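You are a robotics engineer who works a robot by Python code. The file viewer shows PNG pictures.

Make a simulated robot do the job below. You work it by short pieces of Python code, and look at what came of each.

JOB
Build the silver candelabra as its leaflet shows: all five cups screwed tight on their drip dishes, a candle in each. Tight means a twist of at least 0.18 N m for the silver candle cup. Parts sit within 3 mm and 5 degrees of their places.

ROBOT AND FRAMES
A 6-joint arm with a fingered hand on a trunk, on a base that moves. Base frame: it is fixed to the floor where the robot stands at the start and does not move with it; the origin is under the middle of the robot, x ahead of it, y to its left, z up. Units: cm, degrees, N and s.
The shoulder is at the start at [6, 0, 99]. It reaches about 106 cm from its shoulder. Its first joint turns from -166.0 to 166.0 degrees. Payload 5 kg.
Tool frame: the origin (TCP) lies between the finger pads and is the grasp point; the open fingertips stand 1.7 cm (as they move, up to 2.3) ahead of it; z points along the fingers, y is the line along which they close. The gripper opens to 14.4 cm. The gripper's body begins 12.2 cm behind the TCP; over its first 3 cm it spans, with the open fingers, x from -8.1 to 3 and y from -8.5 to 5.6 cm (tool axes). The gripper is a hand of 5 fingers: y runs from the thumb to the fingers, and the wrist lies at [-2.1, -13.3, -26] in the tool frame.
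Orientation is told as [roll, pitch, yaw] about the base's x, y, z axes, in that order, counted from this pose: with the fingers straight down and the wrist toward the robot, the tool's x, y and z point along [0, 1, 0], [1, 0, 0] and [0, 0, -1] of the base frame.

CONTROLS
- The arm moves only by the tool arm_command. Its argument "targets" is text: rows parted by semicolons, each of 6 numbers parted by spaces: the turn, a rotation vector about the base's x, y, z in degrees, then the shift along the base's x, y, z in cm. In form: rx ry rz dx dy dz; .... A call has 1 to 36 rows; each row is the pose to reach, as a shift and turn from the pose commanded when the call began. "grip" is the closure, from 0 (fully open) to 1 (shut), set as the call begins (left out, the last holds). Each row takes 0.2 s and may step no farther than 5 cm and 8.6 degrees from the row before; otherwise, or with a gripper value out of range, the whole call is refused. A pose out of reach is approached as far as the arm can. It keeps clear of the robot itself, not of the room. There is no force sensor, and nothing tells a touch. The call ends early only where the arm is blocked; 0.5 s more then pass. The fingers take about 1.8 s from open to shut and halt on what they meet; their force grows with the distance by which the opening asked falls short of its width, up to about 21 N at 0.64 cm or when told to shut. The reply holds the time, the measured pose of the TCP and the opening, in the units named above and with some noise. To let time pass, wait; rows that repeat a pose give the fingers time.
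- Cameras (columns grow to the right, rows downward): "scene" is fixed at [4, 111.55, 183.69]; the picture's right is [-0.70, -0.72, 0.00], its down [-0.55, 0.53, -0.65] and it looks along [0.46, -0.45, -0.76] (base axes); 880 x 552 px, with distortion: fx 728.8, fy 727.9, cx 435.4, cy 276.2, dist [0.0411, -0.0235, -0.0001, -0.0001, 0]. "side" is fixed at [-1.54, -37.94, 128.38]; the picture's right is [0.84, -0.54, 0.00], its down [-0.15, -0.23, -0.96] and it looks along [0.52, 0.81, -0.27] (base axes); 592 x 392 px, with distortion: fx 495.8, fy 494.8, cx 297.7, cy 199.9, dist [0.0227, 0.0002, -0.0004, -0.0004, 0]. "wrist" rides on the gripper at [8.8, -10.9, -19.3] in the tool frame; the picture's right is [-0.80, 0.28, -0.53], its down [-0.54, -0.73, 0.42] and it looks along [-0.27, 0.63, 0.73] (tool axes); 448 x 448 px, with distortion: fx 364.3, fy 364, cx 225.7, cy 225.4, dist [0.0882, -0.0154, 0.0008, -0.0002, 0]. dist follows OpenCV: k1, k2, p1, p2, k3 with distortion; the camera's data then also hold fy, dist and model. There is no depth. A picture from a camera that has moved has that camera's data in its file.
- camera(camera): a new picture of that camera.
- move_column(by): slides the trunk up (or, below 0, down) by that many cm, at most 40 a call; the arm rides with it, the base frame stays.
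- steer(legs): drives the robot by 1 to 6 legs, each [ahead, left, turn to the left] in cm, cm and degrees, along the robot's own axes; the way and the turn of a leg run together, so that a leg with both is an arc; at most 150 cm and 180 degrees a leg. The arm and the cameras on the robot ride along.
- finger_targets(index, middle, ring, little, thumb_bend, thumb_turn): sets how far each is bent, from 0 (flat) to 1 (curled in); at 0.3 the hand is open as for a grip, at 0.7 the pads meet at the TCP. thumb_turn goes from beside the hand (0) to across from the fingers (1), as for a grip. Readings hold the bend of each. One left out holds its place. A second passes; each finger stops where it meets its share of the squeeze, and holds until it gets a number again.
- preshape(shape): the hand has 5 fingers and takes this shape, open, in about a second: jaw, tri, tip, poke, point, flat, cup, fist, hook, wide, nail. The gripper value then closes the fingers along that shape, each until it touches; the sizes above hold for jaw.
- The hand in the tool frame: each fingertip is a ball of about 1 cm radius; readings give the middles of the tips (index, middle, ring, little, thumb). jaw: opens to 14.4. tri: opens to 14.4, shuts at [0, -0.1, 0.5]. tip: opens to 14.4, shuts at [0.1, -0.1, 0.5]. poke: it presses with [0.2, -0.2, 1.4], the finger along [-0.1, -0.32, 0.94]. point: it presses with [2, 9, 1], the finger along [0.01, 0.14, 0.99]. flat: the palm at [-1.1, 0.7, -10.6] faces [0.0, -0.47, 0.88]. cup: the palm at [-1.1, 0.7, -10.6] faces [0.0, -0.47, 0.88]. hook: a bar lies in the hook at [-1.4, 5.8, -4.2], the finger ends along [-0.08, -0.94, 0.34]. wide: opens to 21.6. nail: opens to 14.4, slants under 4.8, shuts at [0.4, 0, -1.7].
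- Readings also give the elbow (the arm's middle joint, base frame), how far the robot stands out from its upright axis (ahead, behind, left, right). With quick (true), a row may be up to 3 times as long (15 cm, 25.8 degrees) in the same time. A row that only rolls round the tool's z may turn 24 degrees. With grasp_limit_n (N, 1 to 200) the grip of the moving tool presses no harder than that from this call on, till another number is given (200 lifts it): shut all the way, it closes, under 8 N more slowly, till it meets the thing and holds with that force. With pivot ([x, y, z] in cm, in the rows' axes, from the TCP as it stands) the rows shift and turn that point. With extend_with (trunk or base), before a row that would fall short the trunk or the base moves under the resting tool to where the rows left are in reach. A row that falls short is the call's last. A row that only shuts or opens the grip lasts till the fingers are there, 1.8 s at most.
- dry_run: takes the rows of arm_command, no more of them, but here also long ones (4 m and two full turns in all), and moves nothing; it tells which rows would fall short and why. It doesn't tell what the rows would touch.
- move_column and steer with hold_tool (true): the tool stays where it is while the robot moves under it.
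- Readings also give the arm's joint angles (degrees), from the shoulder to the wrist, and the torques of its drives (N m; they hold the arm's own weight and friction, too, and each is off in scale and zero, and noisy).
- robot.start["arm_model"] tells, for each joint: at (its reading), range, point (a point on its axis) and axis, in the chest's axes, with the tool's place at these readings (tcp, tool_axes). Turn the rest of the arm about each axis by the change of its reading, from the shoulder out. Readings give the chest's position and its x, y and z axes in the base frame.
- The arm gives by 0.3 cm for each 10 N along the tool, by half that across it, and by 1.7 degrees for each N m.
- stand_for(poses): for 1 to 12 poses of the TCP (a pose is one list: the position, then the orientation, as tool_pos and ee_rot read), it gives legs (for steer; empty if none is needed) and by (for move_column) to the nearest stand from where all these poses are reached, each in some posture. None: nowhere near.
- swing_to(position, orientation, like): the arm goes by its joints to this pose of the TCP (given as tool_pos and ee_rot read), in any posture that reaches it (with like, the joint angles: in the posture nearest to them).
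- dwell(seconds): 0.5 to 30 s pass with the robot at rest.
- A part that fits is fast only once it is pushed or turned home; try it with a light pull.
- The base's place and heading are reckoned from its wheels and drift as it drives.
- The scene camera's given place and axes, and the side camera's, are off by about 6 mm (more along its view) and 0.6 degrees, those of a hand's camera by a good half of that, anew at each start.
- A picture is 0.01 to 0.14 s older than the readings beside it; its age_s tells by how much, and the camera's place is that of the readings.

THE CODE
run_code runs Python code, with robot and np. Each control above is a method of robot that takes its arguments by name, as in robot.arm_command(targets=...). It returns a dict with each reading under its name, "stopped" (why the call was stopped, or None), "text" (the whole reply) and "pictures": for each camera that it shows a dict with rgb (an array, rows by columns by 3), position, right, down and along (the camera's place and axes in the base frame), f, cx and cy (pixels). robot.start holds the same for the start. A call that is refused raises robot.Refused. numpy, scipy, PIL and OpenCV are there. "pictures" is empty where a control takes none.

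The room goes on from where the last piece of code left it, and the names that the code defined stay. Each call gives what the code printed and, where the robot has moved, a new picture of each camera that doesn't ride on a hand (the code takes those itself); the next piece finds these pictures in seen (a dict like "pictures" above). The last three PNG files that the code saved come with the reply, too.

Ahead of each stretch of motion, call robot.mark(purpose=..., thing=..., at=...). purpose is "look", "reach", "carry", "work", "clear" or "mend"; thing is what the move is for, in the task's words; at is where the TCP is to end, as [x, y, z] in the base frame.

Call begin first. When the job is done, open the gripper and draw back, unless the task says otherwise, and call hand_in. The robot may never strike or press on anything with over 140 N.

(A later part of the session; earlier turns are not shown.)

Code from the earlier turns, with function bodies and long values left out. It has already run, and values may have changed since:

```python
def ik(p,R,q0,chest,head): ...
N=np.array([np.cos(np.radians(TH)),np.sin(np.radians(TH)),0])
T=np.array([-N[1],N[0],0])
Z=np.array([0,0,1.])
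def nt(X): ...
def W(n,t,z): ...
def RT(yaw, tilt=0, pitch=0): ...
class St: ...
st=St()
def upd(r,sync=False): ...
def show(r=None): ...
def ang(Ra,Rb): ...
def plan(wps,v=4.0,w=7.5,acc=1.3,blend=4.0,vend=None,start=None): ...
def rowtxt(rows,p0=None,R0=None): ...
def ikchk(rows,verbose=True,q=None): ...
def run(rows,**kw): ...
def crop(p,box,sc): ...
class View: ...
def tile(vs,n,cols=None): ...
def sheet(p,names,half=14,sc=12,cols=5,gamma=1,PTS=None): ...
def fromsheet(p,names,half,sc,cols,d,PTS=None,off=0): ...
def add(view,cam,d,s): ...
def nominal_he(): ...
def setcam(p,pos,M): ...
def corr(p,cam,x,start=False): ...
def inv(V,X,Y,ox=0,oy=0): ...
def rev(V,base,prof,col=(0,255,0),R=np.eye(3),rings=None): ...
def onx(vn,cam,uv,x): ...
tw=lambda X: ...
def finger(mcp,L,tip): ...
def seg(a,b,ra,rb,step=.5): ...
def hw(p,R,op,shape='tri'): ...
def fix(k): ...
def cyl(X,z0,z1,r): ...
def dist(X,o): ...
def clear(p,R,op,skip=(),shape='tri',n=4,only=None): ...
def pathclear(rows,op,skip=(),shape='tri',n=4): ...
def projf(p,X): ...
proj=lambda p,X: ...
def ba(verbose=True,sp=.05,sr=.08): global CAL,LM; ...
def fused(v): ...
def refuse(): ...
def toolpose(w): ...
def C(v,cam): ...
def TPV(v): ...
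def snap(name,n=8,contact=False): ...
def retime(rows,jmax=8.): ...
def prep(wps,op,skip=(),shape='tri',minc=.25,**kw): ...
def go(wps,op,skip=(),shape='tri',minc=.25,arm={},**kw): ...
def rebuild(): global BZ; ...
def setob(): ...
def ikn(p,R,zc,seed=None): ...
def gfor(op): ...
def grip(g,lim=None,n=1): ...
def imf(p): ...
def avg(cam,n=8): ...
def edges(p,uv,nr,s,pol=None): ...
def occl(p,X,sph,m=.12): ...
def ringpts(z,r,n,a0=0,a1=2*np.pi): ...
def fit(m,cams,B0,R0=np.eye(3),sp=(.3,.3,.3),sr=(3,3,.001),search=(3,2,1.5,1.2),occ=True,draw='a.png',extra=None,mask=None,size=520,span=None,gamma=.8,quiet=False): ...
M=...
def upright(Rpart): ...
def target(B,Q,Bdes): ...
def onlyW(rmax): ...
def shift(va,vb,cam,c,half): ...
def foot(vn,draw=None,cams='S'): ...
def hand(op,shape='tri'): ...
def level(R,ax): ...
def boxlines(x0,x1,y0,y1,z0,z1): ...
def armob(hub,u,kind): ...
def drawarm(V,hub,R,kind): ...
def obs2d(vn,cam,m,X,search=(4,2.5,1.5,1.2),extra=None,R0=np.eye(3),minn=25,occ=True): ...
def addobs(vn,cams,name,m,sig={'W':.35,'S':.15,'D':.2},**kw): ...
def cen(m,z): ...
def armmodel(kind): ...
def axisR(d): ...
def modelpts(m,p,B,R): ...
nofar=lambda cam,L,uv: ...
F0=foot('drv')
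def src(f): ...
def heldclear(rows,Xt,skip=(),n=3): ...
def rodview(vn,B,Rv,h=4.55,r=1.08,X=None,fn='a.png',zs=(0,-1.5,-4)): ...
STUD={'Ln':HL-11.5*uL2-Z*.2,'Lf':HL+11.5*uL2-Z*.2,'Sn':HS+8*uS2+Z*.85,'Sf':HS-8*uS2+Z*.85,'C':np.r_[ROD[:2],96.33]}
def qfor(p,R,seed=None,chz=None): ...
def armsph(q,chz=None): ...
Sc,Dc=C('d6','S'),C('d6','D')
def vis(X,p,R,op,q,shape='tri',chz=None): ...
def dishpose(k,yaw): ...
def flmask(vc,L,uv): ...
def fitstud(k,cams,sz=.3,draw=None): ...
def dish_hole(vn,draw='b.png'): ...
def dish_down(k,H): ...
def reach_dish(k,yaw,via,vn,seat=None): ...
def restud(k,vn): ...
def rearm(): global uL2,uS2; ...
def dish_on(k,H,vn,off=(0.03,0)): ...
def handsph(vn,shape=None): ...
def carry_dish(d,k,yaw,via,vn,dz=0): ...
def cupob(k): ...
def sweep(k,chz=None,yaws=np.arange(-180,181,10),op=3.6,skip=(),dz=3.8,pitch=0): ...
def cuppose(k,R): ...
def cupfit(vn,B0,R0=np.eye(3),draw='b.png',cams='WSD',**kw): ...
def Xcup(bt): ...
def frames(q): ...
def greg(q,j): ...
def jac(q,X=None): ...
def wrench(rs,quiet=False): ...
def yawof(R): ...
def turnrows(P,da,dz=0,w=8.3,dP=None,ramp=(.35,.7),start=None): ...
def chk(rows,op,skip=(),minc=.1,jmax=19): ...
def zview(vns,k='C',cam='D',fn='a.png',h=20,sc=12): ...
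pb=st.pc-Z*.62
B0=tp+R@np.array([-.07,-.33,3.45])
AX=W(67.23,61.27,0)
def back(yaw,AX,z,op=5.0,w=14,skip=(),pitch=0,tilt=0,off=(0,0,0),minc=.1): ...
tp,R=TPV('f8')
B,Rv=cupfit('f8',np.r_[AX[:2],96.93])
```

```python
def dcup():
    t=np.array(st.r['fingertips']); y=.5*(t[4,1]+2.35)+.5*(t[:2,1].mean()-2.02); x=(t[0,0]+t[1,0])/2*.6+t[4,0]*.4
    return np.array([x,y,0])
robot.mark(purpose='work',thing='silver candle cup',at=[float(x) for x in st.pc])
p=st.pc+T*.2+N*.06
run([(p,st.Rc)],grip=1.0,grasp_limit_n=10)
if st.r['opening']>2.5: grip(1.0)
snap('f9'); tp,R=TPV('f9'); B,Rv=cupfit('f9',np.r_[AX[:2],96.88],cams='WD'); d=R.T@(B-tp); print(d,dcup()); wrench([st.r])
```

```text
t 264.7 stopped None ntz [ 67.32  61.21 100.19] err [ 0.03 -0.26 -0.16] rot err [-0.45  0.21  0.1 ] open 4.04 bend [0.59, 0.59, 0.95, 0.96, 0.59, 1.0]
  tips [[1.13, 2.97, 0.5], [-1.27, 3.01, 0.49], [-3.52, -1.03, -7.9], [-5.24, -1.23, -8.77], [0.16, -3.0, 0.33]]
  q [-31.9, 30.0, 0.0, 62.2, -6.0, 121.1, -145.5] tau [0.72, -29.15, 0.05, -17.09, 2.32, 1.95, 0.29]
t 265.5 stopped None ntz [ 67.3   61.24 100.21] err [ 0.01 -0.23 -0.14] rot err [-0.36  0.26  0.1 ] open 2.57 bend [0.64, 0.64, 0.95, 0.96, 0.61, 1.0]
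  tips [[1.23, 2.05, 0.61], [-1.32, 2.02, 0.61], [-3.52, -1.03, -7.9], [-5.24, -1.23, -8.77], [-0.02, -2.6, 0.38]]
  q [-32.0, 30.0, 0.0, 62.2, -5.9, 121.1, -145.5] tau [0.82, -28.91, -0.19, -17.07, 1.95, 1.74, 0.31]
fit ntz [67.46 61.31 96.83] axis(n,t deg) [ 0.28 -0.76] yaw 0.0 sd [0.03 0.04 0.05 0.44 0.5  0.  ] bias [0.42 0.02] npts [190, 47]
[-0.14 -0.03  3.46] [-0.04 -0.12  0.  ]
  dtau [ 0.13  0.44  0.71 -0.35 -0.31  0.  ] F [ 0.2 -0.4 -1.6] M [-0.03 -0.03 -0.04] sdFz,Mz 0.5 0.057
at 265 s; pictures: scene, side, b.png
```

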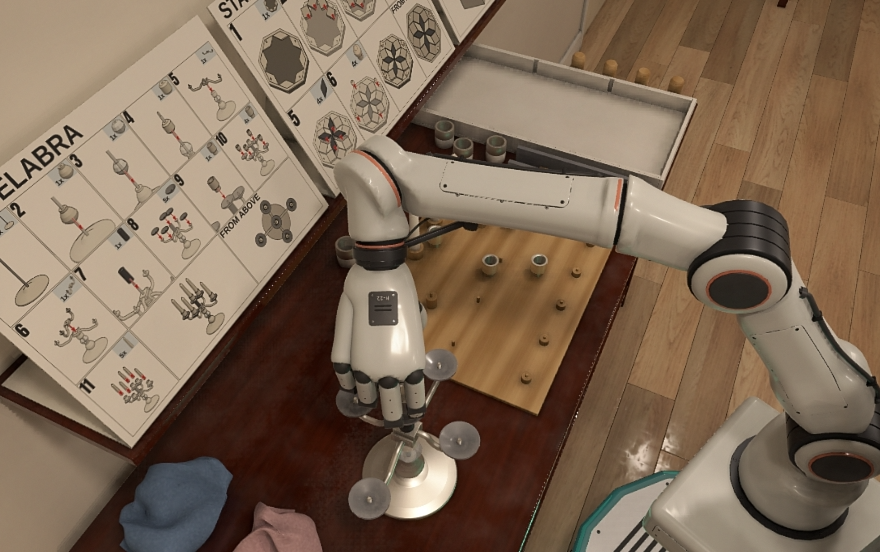

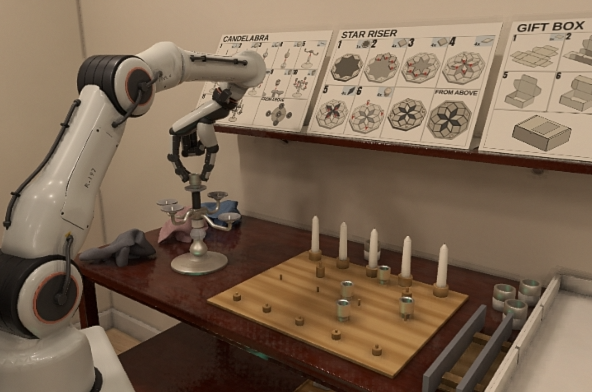

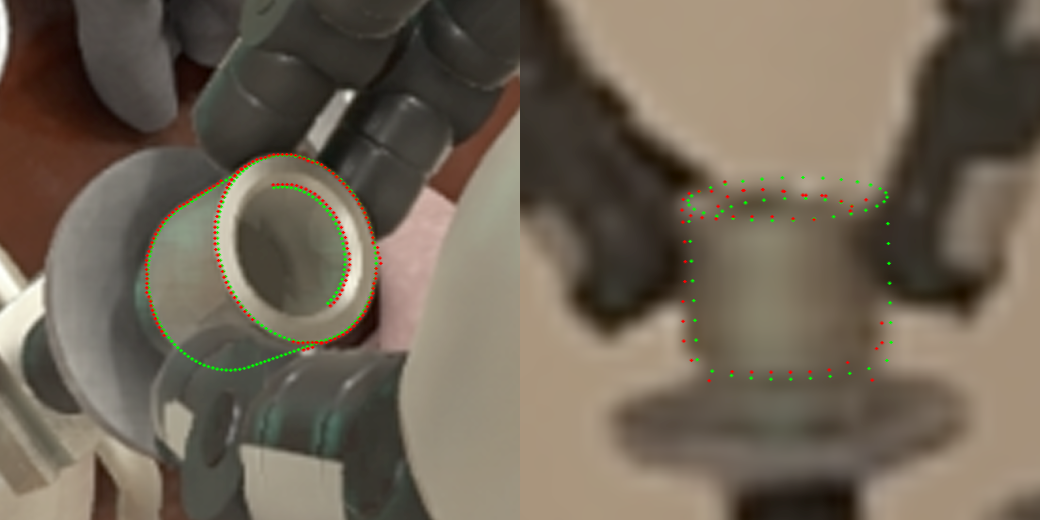

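```python
def stroke(da,d,push=.12,dz=-.08,Pend=None,w=8.3,skip=(),op=2.3,arm={},minc=.1):
    P=st.pc+st.Rc@d; dP=np.zeros(3) if Pend is None else np.r_[(Pend-P)[:2],0]
    s0=(st.pc-Z*push,st.Rc)
    rows=[s0]+turnrows(P,da,dz,w=w,dP=dP,start=s0)
    chk(rows,op,skip,minc); r=run(rows,**arm); wrench([st.r]); return r
d=np.array([-.08,-.14,0]); print(nt(st.pc+st.Rc@d))
robot.mark(purpose='work',thing='silver candle cup',at=[float(x) for x in st.pc-Z*.2])
stroke(-203,d,push=.13,dz=-.1,Pend=W(67.27,61.45,0))
snap('f10'); tp,R=TPV('f10'); B,Rv=cupfit('f10',np.r_[AX[:2],96.8],cams='WD'); print(R.T@(B-tp),dcup()); print(nt(foot('f10')-F0)); zview(['f7','f8','f9','f10'])
```

```text
[ 67.43  61.38 100.35]
rows 28 qmin [ -57.77   -0.31    0.     62.2   -81.99   47.74 -145.5 ] qmax [-31.05  30.04   0.   102.4   14.19 134.23  68.87] maxstep 15.7 err 0.01
  clear [(1.3, 'dishC', 'middletip', 25), (1.72, 'rod', 'thumbtip', 8), (2.55, 'sleeve', 'thumbtip', 8)]
t 271.4 stopped None ntz [ 67.52  61.15 100.13] err [ 0.16 -0.17  0.01] rot err [-0.05 -0.51  0.5 ] open 2.03 bend [0.65, 0.65, 1.0, 1.0, 0.63, 1.0]
  tips [[1.21, 1.78, 0.65], [-1.29, 1.84, 0.54], [-3.5, -0.55, -9.33], [-5.2, -0.81, -9.97], [0.0, -2.38, 0.42]]
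  q [-56.5, 28.1, 0.0, 65.3, -81.1, 132.5, 69.4] tau [2.0, -26.49, -0.18, -16.58, -2.41, -0.74, 0.38]
  dtau [ 1.46  2.17  1.21 -0.4  -0.31  0.07] F [ 1.8 -2.3 -3.4] M [-0.03 -0.01  0.01] sdFz,Mz 0.5 0.05
fit ntz [67.35 61.35 96.92] axis(n,t deg) [0.56 1.01] yaw 0.0 sd [0.03 0.04 0.04 0.59 0.47 0.  ] bias [ 0.07 -0.04] npts [175, 38]
[-0.08 -0.13  3.25] [-0.02 -0.12  0.  ]
fit ntz [67.21 61.21 77.  ] axis(n,t deg) [ 0. -0.] yaw -0.0 sd [0.01 0.02 0.   0.   0.   0.  ] bias [-0.41] npts [108]
[-0.   -0.05 -0.  ]
at 271 s; pictures: scene, side, b.png, a.png
```

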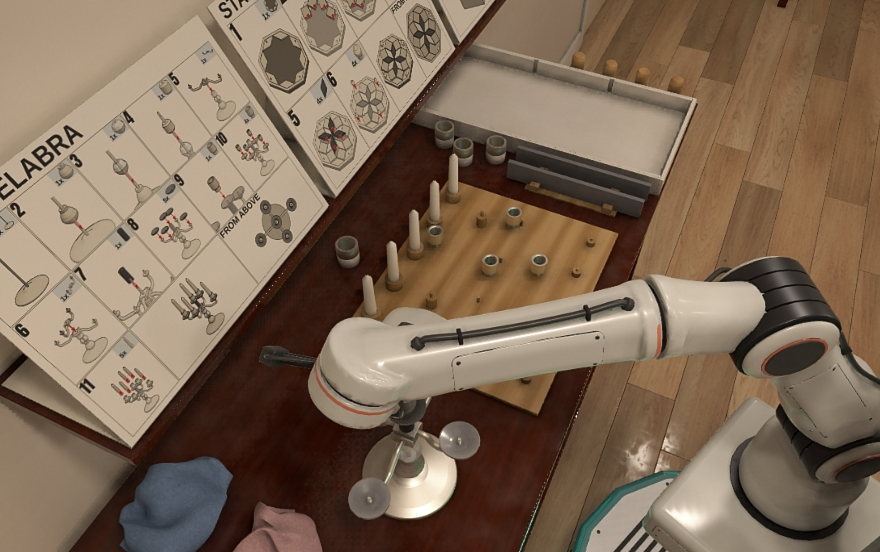

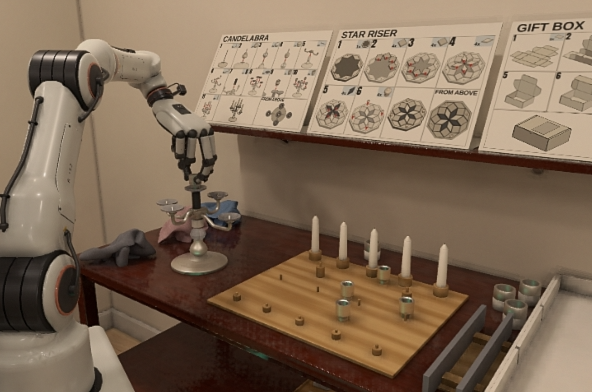

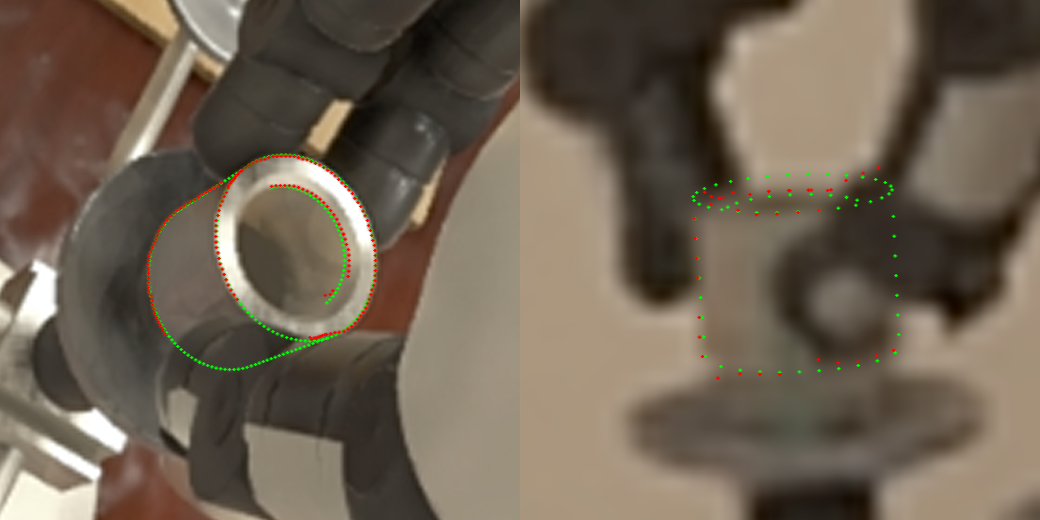

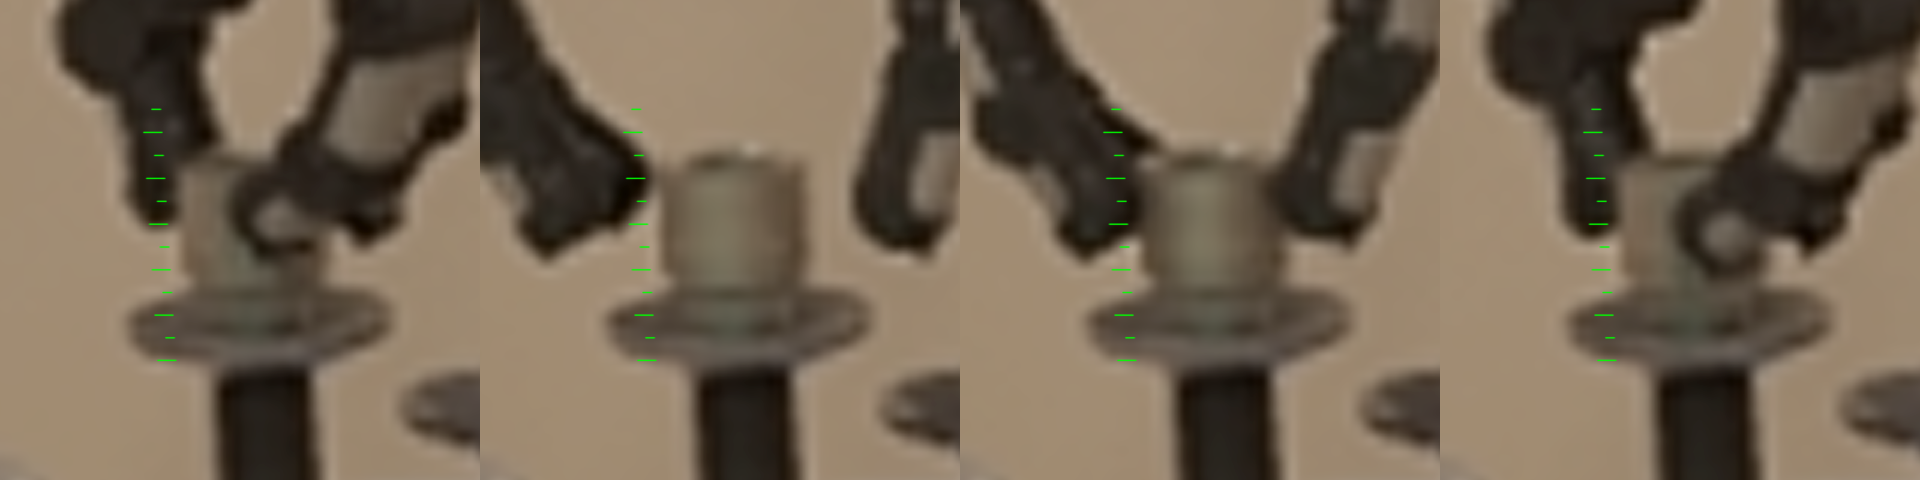

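```python
AXc=W(67.31,61.46,0)
back(118,AXc,100.35); snap('f11'); tp,R=TPV('f11'); print(nt(tp)); wrench([st.r])
B,Rv=cupfit('f11',np.r_[AX[:2],96.85],cams='WD'); print(R.T@(B-tp))
c=proj(Dc,np.r_[AX[:2],100.6]); print(c,'px/cm',np.linalg.norm(proj(Dc,np.r_[AX[:2],101.6])-c))
print('cup top',shift('f8','f11','D',c+[1,0],(6,4)),'dish',shift('f8','f11','D',proj(Dc,np.r_[AX[:2],96.6]),(12,3)))
zview(['f8','f11'],h=14,sc=24)
tile([View(C(v,'W'),center=proj(C(v,'W'),np.r_[AX[:2],98.5]),half=50,sc=8,gamma=1) for v in('f8','f11')],'c.png')
```

```text
rows 19 qmin [ -57.85   -0.48    0.     62.25  -82.47   47.97 -145.08] qmax [-30.93  30.14   0.   102.33  14.02 134.87  69.4 ] maxstep 26.0 err 0.01
  clear [(1.53, 'dishC', 'middletip', 0), (2.87, 'rod', 'thumbtip', 14), (3.28, 'sleeve', 'indextip', 0)]
t 275.7 stopped None ntz [ 67.3   61.25 100.36] err [-0.01 -0.21  0.01] rot err [-0.22 -0.23  0.1 ] open 4.94 bend [0.56, 0.56, 0.95, 0.96, 0.56, 1.0]
  tips [[1.26, 3.49, 0.61], [-1.3, 3.54, 0.62], [-3.43, -1.0, -7.82], [-5.18, -1.18, -8.79], [-0.02, -3.67, 0.42]]
  q [-31.9, 29.9, 0.0, 62.4, -5.7, 120.7, -145.6] tau [0.21, -28.28, -0.1, -17.65, 2.15, 2.1, 0.34]
[ 67.33  61.28 100.37]
  dtau [-0.48  1.05  0.14 -0.15  0.06  0.03] F [-0.7  0.1 -1.2] M [-0.04  0.01  0.01] sdFz,Mz 0.5 0.057
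fit ntz [67.38 61.33 96.79] axis(n,t deg) [-0.11 -0.08] yaw -0.0 sd [0.02 0.04 0.05 0.38 0.36 0.  ] bias [ 0.56 -0.21] npts [228, 58]
[-0.06  0.03  3.58]
[194.22 174.2 ] px/cm 3.841963134250086
cup top (array([-0.25, -0.37]), 0.981) dish (array([-0.09,  0.02]), 0.972)
at 276 s; pictures: scene, side, b.png, a.png, c.png
```

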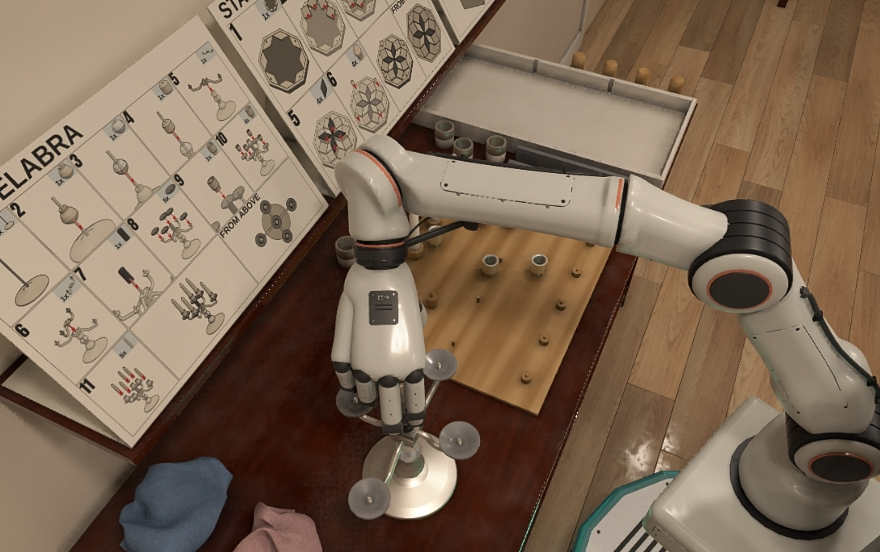

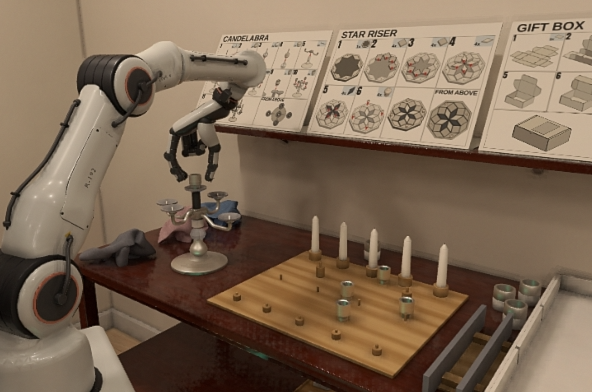

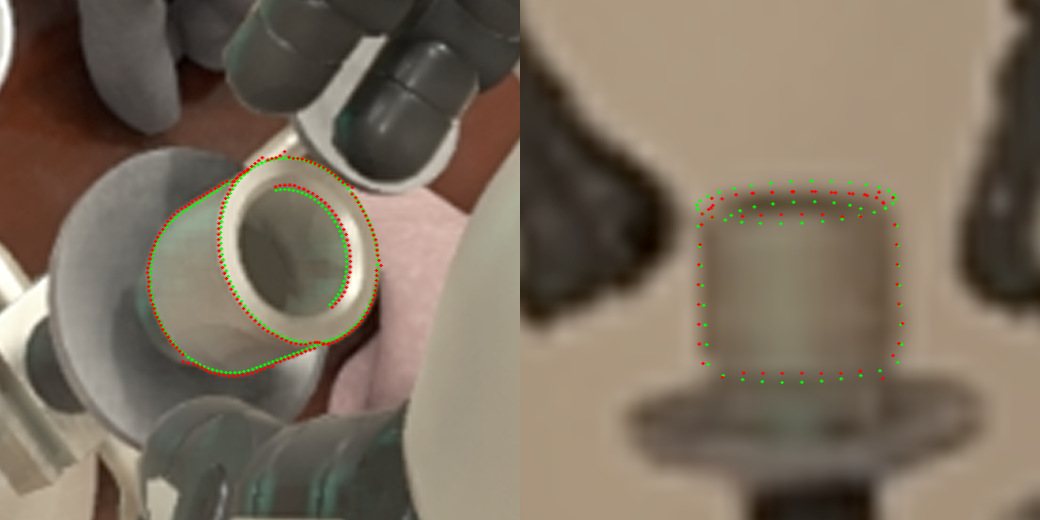

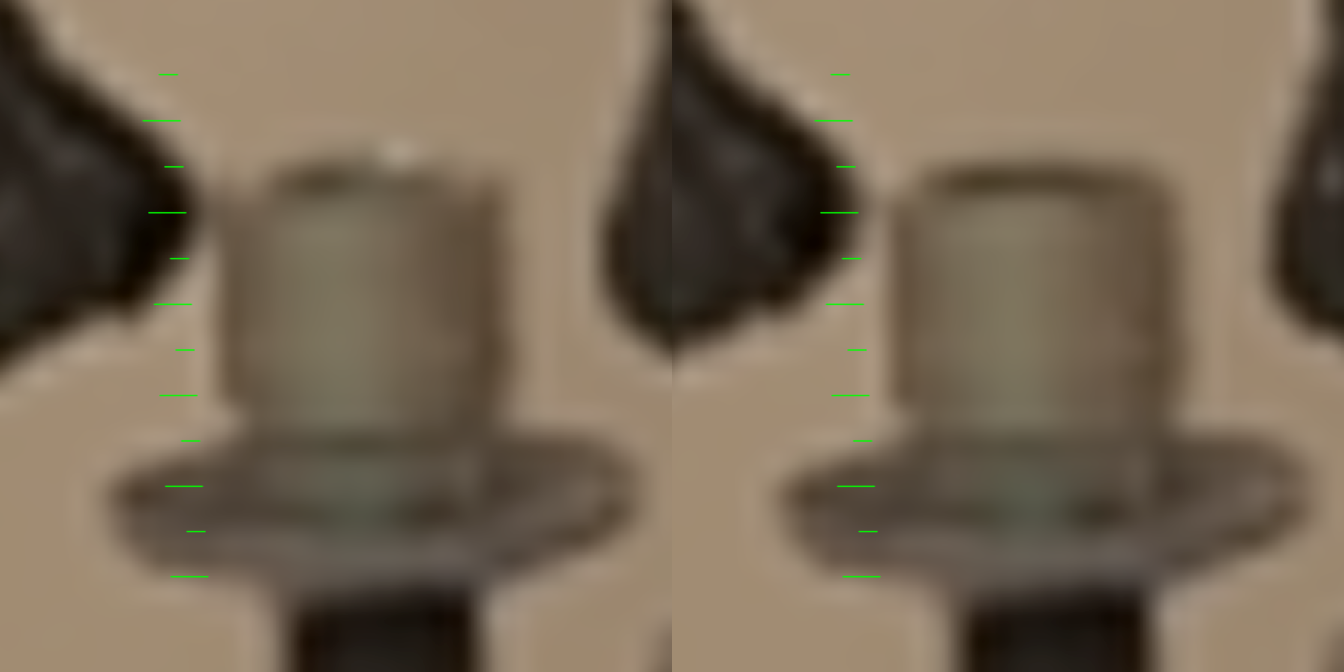

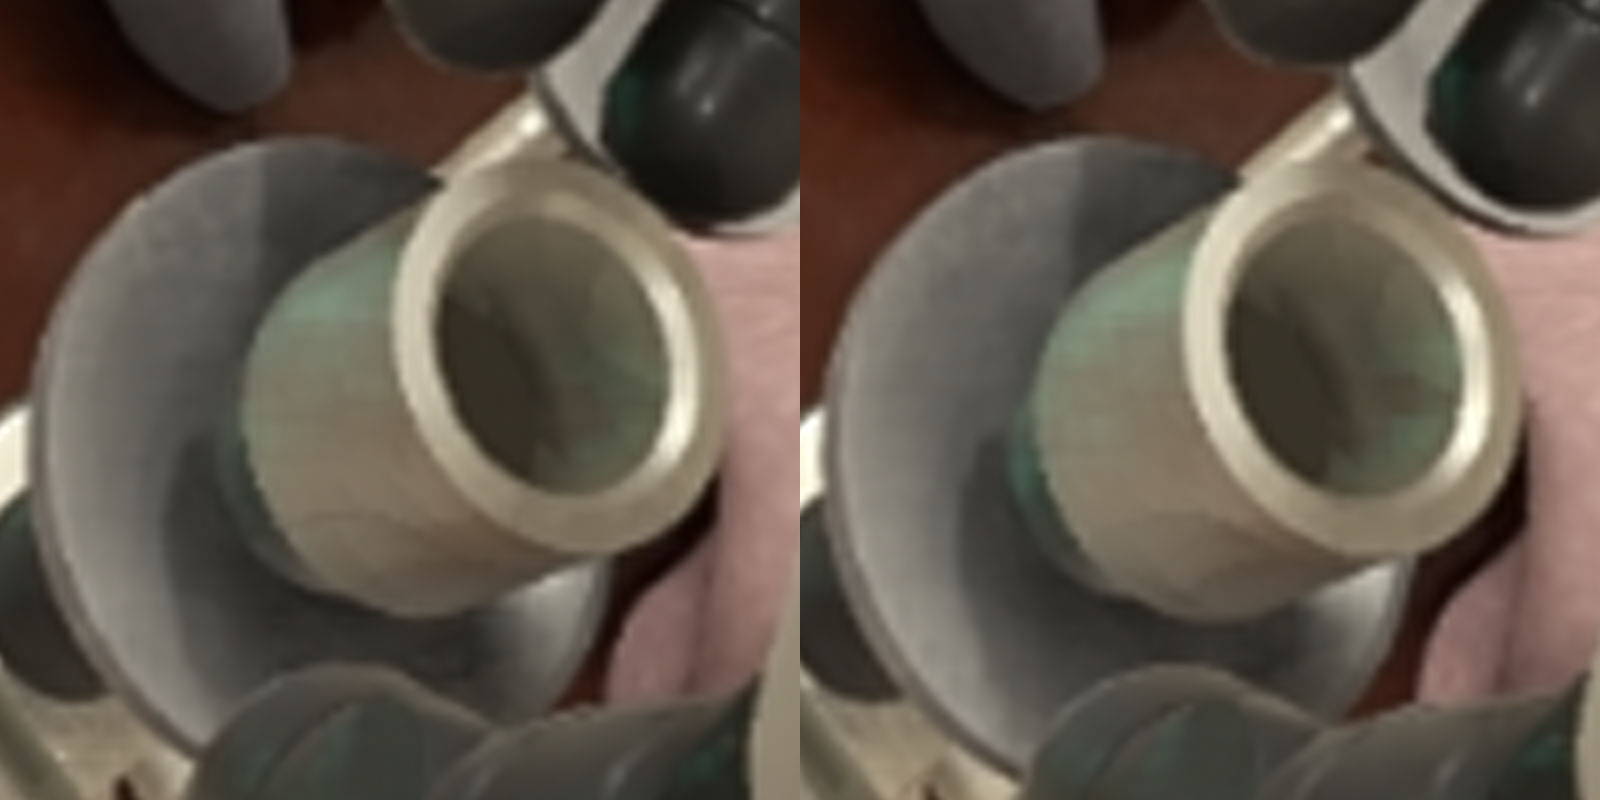

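```python
M['rim']=dict(circles=[(3.85,1.55,'all'),(3.62,1.08,'far',1)])
M['dishW']=dict(circles=[(0,2.81,'far'),(-.36,2.81,'near')])
def cupz(vn,k,z0,draw=None):
    X=STUD[k]; ex=np.array([[*X[:2],z0+zz,1.6] for zz in(1.5,2.2,3,3.5)])
    Bd,_=fit(M['dishW'],[(vn,'W')],X+Z*1.13,sp=(.3,.3,.001),sr=(.001,.001,.001),extra=ex,draw=True,quiet=True); v1=fit.vs
    Bc,_=fit(M['rim'],[(vn,'W')],np.r_[Bd[:2],z0],sp=(.3,.3,.001),sr=(.001,.001,.001),draw=True,quiet=True)
    c=C(vn,'W')['position']; top=Bc+Z*3.85; dv=top-c; u=dv[:2]/np.linalg.norm(dv[:2]); s=((Bd-top)[:2]@u)/np.linalg.norm(dv[:2])
    z=z0+s*dv[2]; side=np.cross(np.r_[u,0],Bc-Bd)[2]
    if draw: tile(v1+fit.vs,draw)
    print(vn,'cup bottom z',round(z,3),'above flange',round(z-X[2],3),'side',round(side,3),'dish',nt(Bd)); return z
for vn in('f7','f8','f9','f10','f11'): cupz(vn,'C',96.85,draw='a.png')
```

```text
f7 cup bottom z 96.891 above flange 0.591 side 0.017 dish [67.25 61.36 97.43]
f8 cup bottom z 97.054 above flange 0.754 side -0.031 dish [67.3  61.2  97.43]
f9 cup bottom z 97.032 above flange 0.732 side -0.008 dish [67.44 61.11 97.43]
f10 cup bottom z 96.822 above flange 0.522 side 0.069 dish [67.29 61.4  97.43]
f11 cup bottom z 97.007 above flange 0.707 side -0.015 dish [67.32 61.16 97.43]
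at 276 s; pictures: a.png
```

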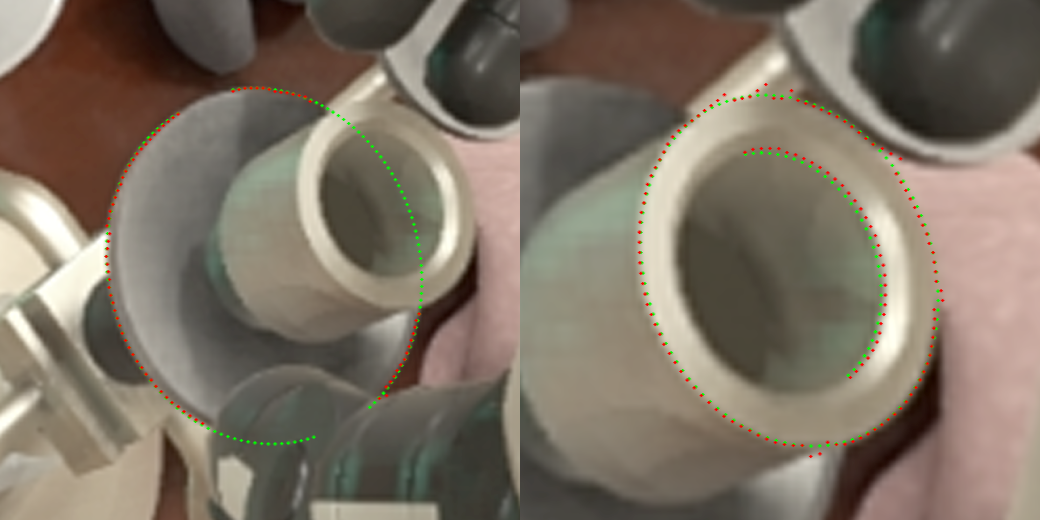

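```python
def stroke(da,d,push=.08,dz=-.06,Pend=None,w=11,skip=(),op=2.3,lim=10,minc=.1,close=True):
    P=st.pc+st.Rc@d; dP=np.zeros(3) if Pend is None else np.r_[(Pend-P)[:2],0]
    s0=(st.pc-Z*push,st.Rc)
    for ww in (w,8.4):
        rows=([(st.pc,st.Rc)] if close else [])+[s0]+turnrows(P,da,dz,w=ww,dP=dP,start=s0,ramp=(.3,.65))
        chk(rows,op,skip,minc,jmax=26)
        try: r=run(rows,grip=1.0,grasp_limit_n=lim); break
        except robot.Refused as e: print('refused',e)
    return wrench([st.r])
def armrot(vn,keys=('Sn',)):
    out=[]
    for k in keys:
        B=fit(M['dishW'],[(vn,'S')],STUD[k]+Z*1.13,sp=(1,1,.001),sr=(.001,.001,.001),search=(7,4,2,1.5),draw=None,quiet=True)[0]; out.append(nt(B-STUD[k])[:2])
    return np.array(out)
d=np.array([-.05,-.08,0])
robot.mark(purpose='work',thing='silver candle cup',at=[float(x) for x in st.pc-Z*.2])
for i in range(2):
    w_=stroke(-205,d,Pend=W(67.24,61.48,0)); vn='g%da'%i; snap(vn); cupz(vn,'C',96.8); ar=armrot(vn); print('arm shift',ar)
    if abs(w_[5])>.15 or np.abs(ar).max()>.4: break
    back(118,AXc,100.3-.05*i); vn='g%db'%i; snap(vn); cupz(vn,'C',96.9)
zview(['f8','f11','g0b',vn],h=14,sc=17)
```

```text
rows 23 qmin [ -57.83   -0.37    0.     62.32  -83.43   47.82 -145.6 ] qmax [-31.07  30.09   0.   102.35  14.1  136.99  68.73] maxstep 21.0 err 0.01
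  clear [(1.39, 'dishC', 'middletip', 20), (1.8, 'rod', 'thumbtip', 7), (2.62, 'sleeve', 'thumbtip', 8)]
t 281.9 stopped None ntz [ 67.33  61.26 100.18] err [ 0.04 -0.14 -0.03] rot err [-0.19 -0.21  0.2 ] open 2.31 bend [0.65, 0.65, 1.0, 1.0, 0.63, 1.0]
  tips [[1.21, 1.97, 0.53], [-1.21, 1.95, 0.54], [-3.5, -0.68, -9.32], [-5.25, -0.74, -10.02], [0.01, -2.38, 0.38]]
  q [-56.4, 29.2, 0.0, 63.6, -82.8, 135.8, 68.6] tau [2.27, -26.93, -0.11, -16.59, -2.41, -0.56, 0.4]
  dtau [ 1.73  2.1   1.17 -0.46 -0.12  0.09] F [ 0.9 -3.  -3. ] M [-0.03 -0.   -0.06] sdFz,Mz 0.5 0.05
g0a cup bottom z 96.762 above flange 0.462 side 0.039 dish [67.27 61.35 97.43]
arm shift [[ 0.01 -0.03]]
rows 18 qmin [ -57.89   -0.64    0.     62.75  -83.46   47.83 -145.1 ] qmax [-30.89  29.88   0.   102.57  14.07 137.03  68.63] maxstep 26.4 err 0.01
  clear [(1.57, 'dishC', 'thumbtip', 12), (2.84, 'rod', 'thumbtip', 13), (3.26, 'sleeve', 'thumbtip', 12)]
t 286.2 stopped None ntz [ 67.35  61.26 100.21] err [ 0.04 -0.2  -0.09] rot err [-0.13 -0.18  0.2 ] open 4.94 bend [0.56, 0.56, 0.95, 0.96, 0.56, 1.0]
  tips [[1.26, 3.45, 0.55], [-1.28, 3.48, 0.47], [-3.51, -1.03, -7.77], [-5.17, -1.19, -8.77], [0.06, -3.59, 0.41]]
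  q [-31.9, 29.8, 0.0, 62.7, -5.5, 120.3, -145.6] tau [0.2, -28.24, -0.23, -17.7, 2.14, 2.1, 0.35]
g0b cup bottom z 96.952 above flange 0.652 side -0.026 dish [67.33 61.19 97.43]
rows 23 qmin [ -57.86   -0.24    0.     61.99  -83.69   47.94 -145.6 ] qmax [-31.14  30.29   0.   102.12  14.02 137.32  68.5 ] maxstep 20.9 err 0.01
  clear [(1.34, 'dishC', 'middletip', 20), (1.76, 'rod', 'thumbtip', 7), (2.58, 'sleeve', 'thumbtip', 6)]
t 292.1 stopped None ntz [ 67.32  61.25 100.13] err [ 0.02 -0.15 -0.03] rot err [-0.09 -0.2   0.  ] open 2.3 bend [0.65, 0.65, 1.0, 1.0, 0.63, 1.0]
  tips [[1.19, 1.94, 0.55], [-1.35, 1.94, 0.56], [-3.56, -0.64, -9.29], [-5.2, -0.81, -10.05], [-0.04, -2.45, 0.41]]
  q [-56.4, 29.4, 0.0, 63.5, -83.0, 136.1, 68.5] tau [0.55, -27.18, -0.23, -16.82, -1.63, -0.23, 0.21]
  dtau [ 0.01  1.9   0.92  0.32  0.21 -0.1 ] F [-0.5 -0.4 -2.8] M [-0.01  0.01  0.04] sdFz,Mz 0.5 0.05
g1a cup bottom z 96.694 above flange 0.394 side 0.036 dish [67.36 61.4  97.43]
arm shift [[ 0.01 -0.03]]
rows 18 qmin [ -57.91   -0.31    0.     61.91  -83.96   47.98 -144.98] qmax [-31.02  30.38   0.   102.11  13.95 137.64  68.5 ] maxstep 26.3 err 0.01
  clear [(1.52, 'dishC', 'thumbtip', 12), (2.81, 'rod', 'thumbtip', 13), (3.21, 'sleeve', 'thumbtip', 13)]
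t 296.3 stopped None ntz [ 67.39  61.27 100.14] err [ 0.08 -0.19 -0.11] rot err [-0.05  0.09  0.1 ] open 4.98 bend [0.56, 0.56, 0.95, 0.96, 0.56, 1.0]
  tips [[1.24, 3.5, 0.62], [-1.32, 3.52, 0.66], [-3.54, -1.02, -7.96], [-5.13, -1.19, -8.76], [0.02, -3.57, 0.42]]
  q [-31.9, 30.1, 0.0, 62.4, -5.7, 120.7, -145.8] tau [0.24, -28.87, 0.05, -17.76, 2.19, 2.11, 0.36]
g1b cup bottom z 96.901 above flange 0.601 side -0.015 dish [67.35 61.19 97.43]
at 296 s; pictures: scene, side, a.png
```

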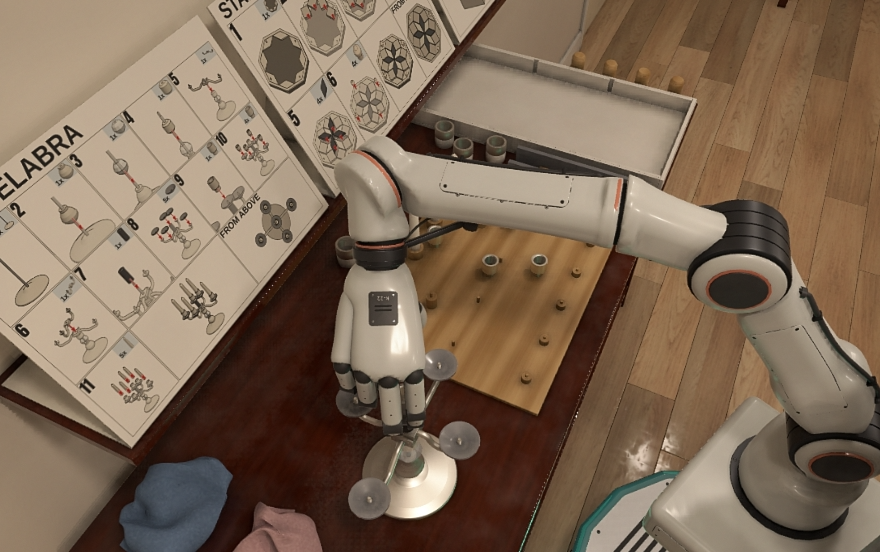

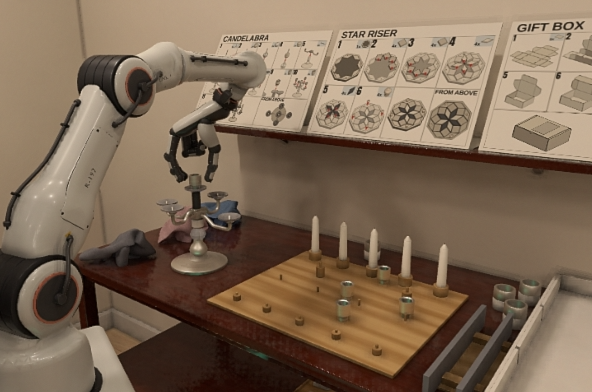

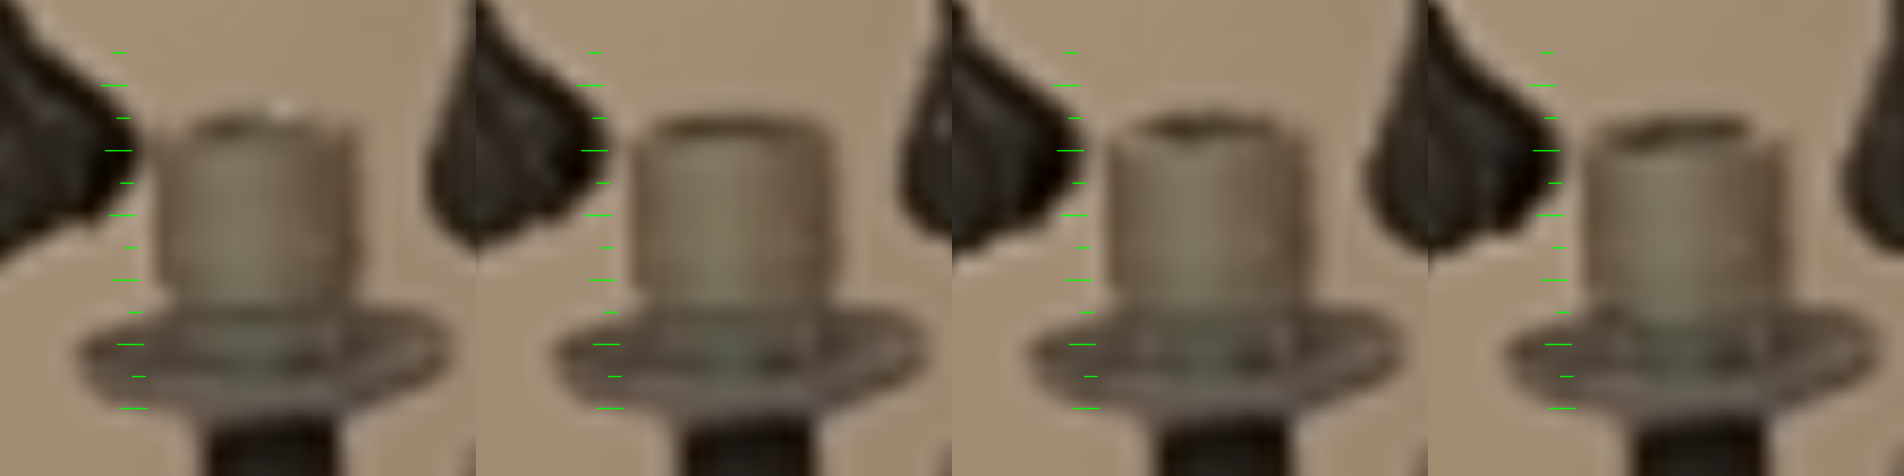

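```python
for i in range(2,5):
    w_=stroke(-205,d,Pend=W(67.24,61.48,0)); vn='g%da'%i; snap(vn); cupz(vn,'C',96.7); ar=armrot(vn); print('arm shift',ar)
    if abs(w_[5])>.13 or np.abs(ar).max()>.3: break
    back(118,AXc,100.3-.05*i); vn='g%db'%i; snap(vn); cupz(vn,'C',96.8)
zview(['f8','g1b',vn],h=14,sc=17)
```

```text
rows 23 qmin [ -57.86   -0.23    0.     62.06  -83.6    47.86 -145.8 ] qmax [-31.14  30.28   0.   102.18  14.06 137.21  68.6 ] maxstep 21.0 err 0.01
  clear [(1.29, 'dishC', 'middletip', 20), (1.72, 'rod', 'thumbtip', 7), (2.53, 'sleeve', 'thumbtip', 7)]
t 302.2 stopped None ntz [ 67.25  61.28 100.11] err [-0.04 -0.13  0.  ] rot err [ 0.2  -0.09 -0.  ] open 2.29 bend [0.65, 0.66, 1.0, 1.0, 0.63, 1.0]
  tips [[1.29, 2.01, 0.54], [-1.34, 1.86, 0.42], [-3.55, -0.7, -9.25], [-5.16, -0.82, -10.02], [0.02, -2.39, 0.41]]
  q [-56.3, 29.0, 0.0, 64.0, -82.2, 135.4, 68.9] tau [2.04, -27.71, -0.09, -16.96, -2.34, -0.21, 0.27]
  dtau [ 1.5   1.24  0.79 -0.4   0.21 -0.04] F [-1.2 -3.4 -1.3] M [-0.02  0.02 -0.01] sdFz,Mz 0.5 0.05
g2a cup bottom z 96.651 above flange 0.351 side 0.019 dish [67.3  61.39 97.43]
arm shift [[ 0.01 -0.03]]
rows 18 qmin [ -57.9    -0.32    0.     62.05  -83.83   47.9  -145.  ] qmax [-31.    30.34   0.   102.2   14.   137.48  68.9 ] maxstep 26.4 err 0.01
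  clear [(1.48, 'dishC', 'middletip', 1), (2.78, 'rod', 'thumbtip', 13), (3.17, 'sleeve', 'thumbtip', 12)]
t 306.4 stopped None ntz [ 67.44  61.35 100.24] err [ 0.13 -0.11  0.04] rot err [-0.08 -0.27  0.2 ] open 4.93 bend [0.56, 0.56, 0.95, 0.96, 0.57, 1.0]
  tips [[1.19, 3.4, 0.56], [-1.3, 3.51, 0.6], [-3.48, -0.96, -7.78], [-5.22, -1.09, -8.79], [-0.01, -3.58, 0.35]]
  q [-31.9, 29.7, 0.0, 62.8, -5.4, 120.2, -145.8] tau [0.35, -28.32, -0.07, -17.65, 2.14, 2.09, 0.35]
g2b cup bottom z 96.849 above flange 0.549 side -0.024 dish [67.34 61.15 97.43]
rows 23 qmin [ -57.86   -0.22    0.     62.15  -83.5    47.78 -145.8 ] qmax [-31.14  30.28   0.   102.24  14.11 137.09  68.7 ] maxstep 21.0 err 0.01
  clear [(1.24, 'dishC', 'middletip', 20), (1.68, 'rod', 'thumbtip', 7), (2.48, 'sleeve', 'thumbtip', 7)]
t 312.3 stopped None ntz [ 67.29  61.24 100.05] err [-0.   -0.16 -0.01] rot err [ 0.21 -0.19  0.1 ] open 2.24 bend [0.65, 0.65, 1.0, 1.0, 0.63, 1.0]
  tips [[1.28, 1.95, 0.66], [-1.19, 1.88, 0.49], [-3.48, -0.62, -9.36], [-5.2, -0.84, -10.04], [0.06, -2.42, 0.35]]
  q [-56.4, 29.1, 0.0, 64.0, -82.2, 135.3, 69.2] tau [0.62, -27.21, -0.08, -15.05, -1.11, 0.0, 0.25]
  dtau [ 0.08  1.77  2.7   0.83  0.42 -0.06] F [-1.  -0.2 -5.1] M [ 0.05 -0.02 -0.04] sdFz,Mz 0.5 0.05
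g3a cup bottom z 96.568 above flange 0.268 side 0.037 dish [67.31 61.35 97.43]
arm shift [[ 0.   -0.03]]
rows 18 qmin [ -57.91   -0.29    0.     62.07  -83.76   47.82 -144.97] qmax [-31.02  30.37   0.   102.23  14.04 137.41  69.2 ] maxstep 26.4 err 0.01
  clear [(1.43, 'dishC', 'middletip', 1), (2.76, 'rod', 'thumbtip', 12), (3.13, 'sleeve', 'thumbtip', 12)]
t 316.6 stopped None ntz [ 67.25  61.39 100.08] err [-0.06 -0.07 -0.07] rot err [0. 0. 0.] open 5.02 bend [0.56, 0.56, 0.95, 0.96, 0.56, 1.0]
  tips [[1.3, 3.39, 0.49], [-1.21, 3.43, 0.59], [-3.43, -0.95, -7.92], [-5.24, -1.24, -8.74], [0.05, -3.62, 0.37]]
  q [-31.9, 30.0, 0.0, 62.6, -5.5, 120.4, -145.6] tau [0.21, -28.2, -0.22, -17.65, 2.17, 2.11, 0.33]
g3b cup bottom z 96.778 above flange 0.478 side -0.022 dish [67.27 61.2  97.43]
rows 23 qmin [ -57.86   -0.21    0.     62.22  -83.41   47.69 -145.6 ] qmax [-31.14  30.27   0.   102.3   14.15 136.98  68.79] maxstep 21.0 err 0.01
  clear [(1.19, 'dishC', 'middletip', 20), (1.64, 'rod', 'thumbtip', 7), (2.43, 'sleeve', 'thumbtip', 7)]
t 322.6 stopped None ntz [ 67.28  61.19 100.  ] err [-0.01 -0.21 -0.01] rot err [ 0.32 -0.28  0.1 ] open 2.0 bend [0.65, 0.65, 1.0, 1.0, 0.63, 1.0]
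  tips [[1.16, 1.9, 0.58], [-1.27, 1.85, 0.57], [-3.62, -0.59, -9.28], [-5.19, -0.74, -10.05], [0.05, -2.46, 0.34]]
  q [-56.3, 28.9, 0.0, 64.1, -81.9, 135.0, 69.4] tau [-1.12, -27.75, -0.19, -16.47, -1.16, 0.28, 0.13]
  dtau [-1.67  1.17  1.29  0.78  0.7  -0.18] F [-2.8  1.  -1.9] M [-0.06 -0.03  0.02] sdFz,Mz 0.5 0.049
g4a cup bottom z 96.512 above flange 0.212 side 0.033 dish [67.27 61.39 97.43]
arm shift [[ 0.   -0.03]]
rows 18 qmin [ -58.04   -0.31    0.     62.2   -83.66   47.73 -144.93] qmax [-31.13  30.33   0.   102.33  14.09 137.29  69.4 ] maxstep 26.4 err 0.01
  clear [(1.38, 'dishC', 'middletip', 1), (2.73, 'rod', 'thumbtip', 12), (3.09, 'sleeve', 'thumbtip', 12)]
t 326.8 stopped None ntz [ 67.36  61.31 100.1 ] err [ 0.05 -0.15  0.  ] rot err [0.  0.  0.3] open 4.81 bend [0.56, 0.56, 0.95, 0.96, 0.57, 1.0]
  tips [[1.33, 3.48, 0.64], [-1.2, 3.53, 0.68], [-3.54, -1.08, -7.92], [-5.2, -1.18, -8.84], [-0.04, -3.72, 0.34]]
  q [-31.9, 29.8, 0.0, 62.8, -5.4, 120.2, -145.7] tau [0.6, -28.19, -0.16, -17.48, 2.11, 2.07, 0.32]
g4b cup bottom z 96.735 above flange 0.435 side -0.024 dish [67.36 61.21 97.43]
at 327 s; pictures: scene, side, a.png
```

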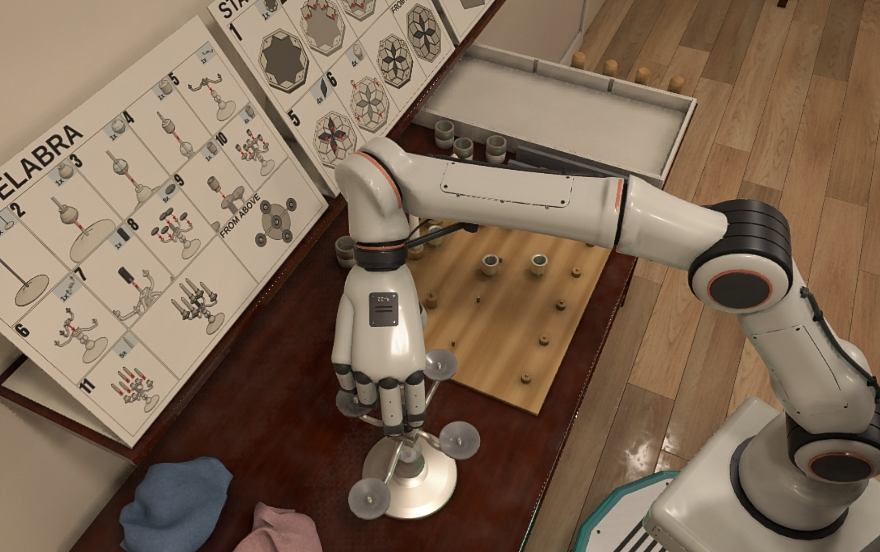

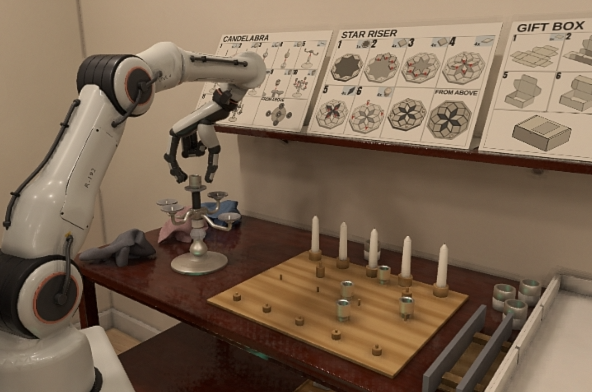

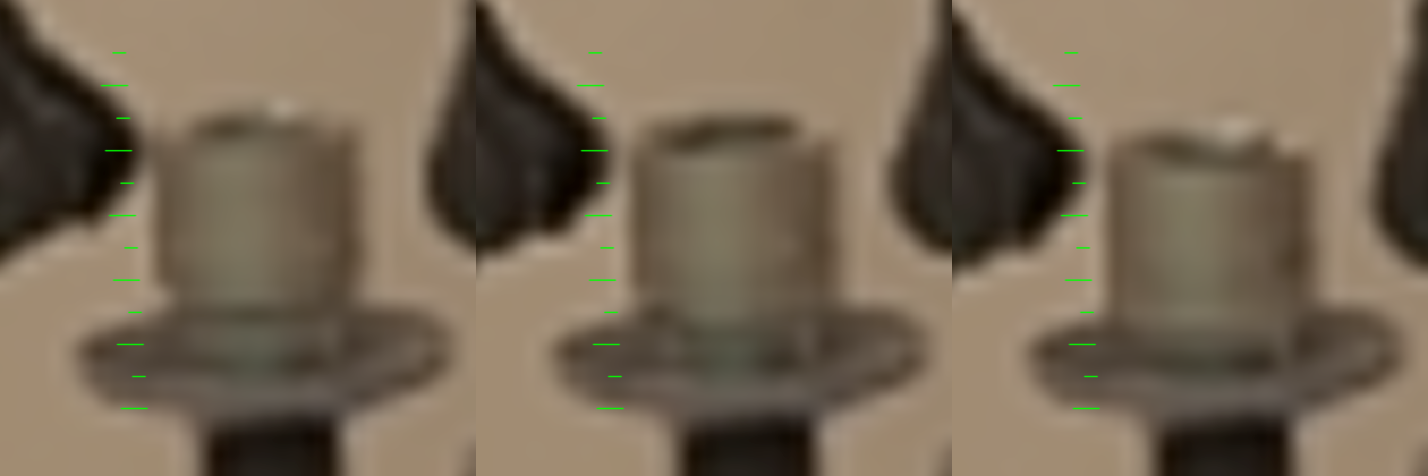

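```python
i=5
w_=stroke(-205,d,Pend=W(67.24,61.46,0),push=.12); vn='g%da'%i; snap(vn); cupz(vn,'C',96.5); ar=armrot(vn,('Sn','Lf')); print('arm shift',ar)
zview(['g3a','g4a',vn],h=14,sc=17)
```

```text
rows 23 qmin [ -57.85   -0.2     0.     62.3   -83.22   47.55 -145.7 ] qmax [-31.13  30.24   0.   102.41  14.24 136.74  68.98] maxstep 21.0 err 0.01
  clear [(1.1, 'dishC', 'middletip', 20), (1.58, 'rod', 'thumbtip', 6), (2.35, 'sleeve', 'thumbtip', 6)]
t 332.7 stopped None ntz [67.52 61.14 99.97] err [ 0.23 -0.25  0.05] rot err [-0.09 -0.2   0.  ] open 2.33 bend [0.65, 0.65, 1.0, 1.0, 0.62, 1.0]
  tips [[1.18, 1.84, 0.54], [-1.3, 1.83, 0.67], [-3.61, -0.71, -9.22], [-5.17, -0.74, -10.01], [-0.05, -2.54, 0.23]]
  q [-56.4, 29.2, 0.0, 64.1, -82.3, 135.3, 69.2] tau [-0.07, -26.78, -0.09, -15.95, -1.06, 0.64, 0.06]
  dtau [-0.61  2.21  1.78  0.89  1.06 -0.25] F [-4.2 -0.8 -3.3] M [-0.02  0.02 -0.01] sdFz,Mz 0.5 0.05
g5a cup bottom z 96.487 above flange 0.187 side 0.022 dish [67.33 61.37 97.43]
arm shift [[ 0.   -0.01]
 [-0.17 -0.11]]
at 333 s; pictures: scene, side, a.png
```

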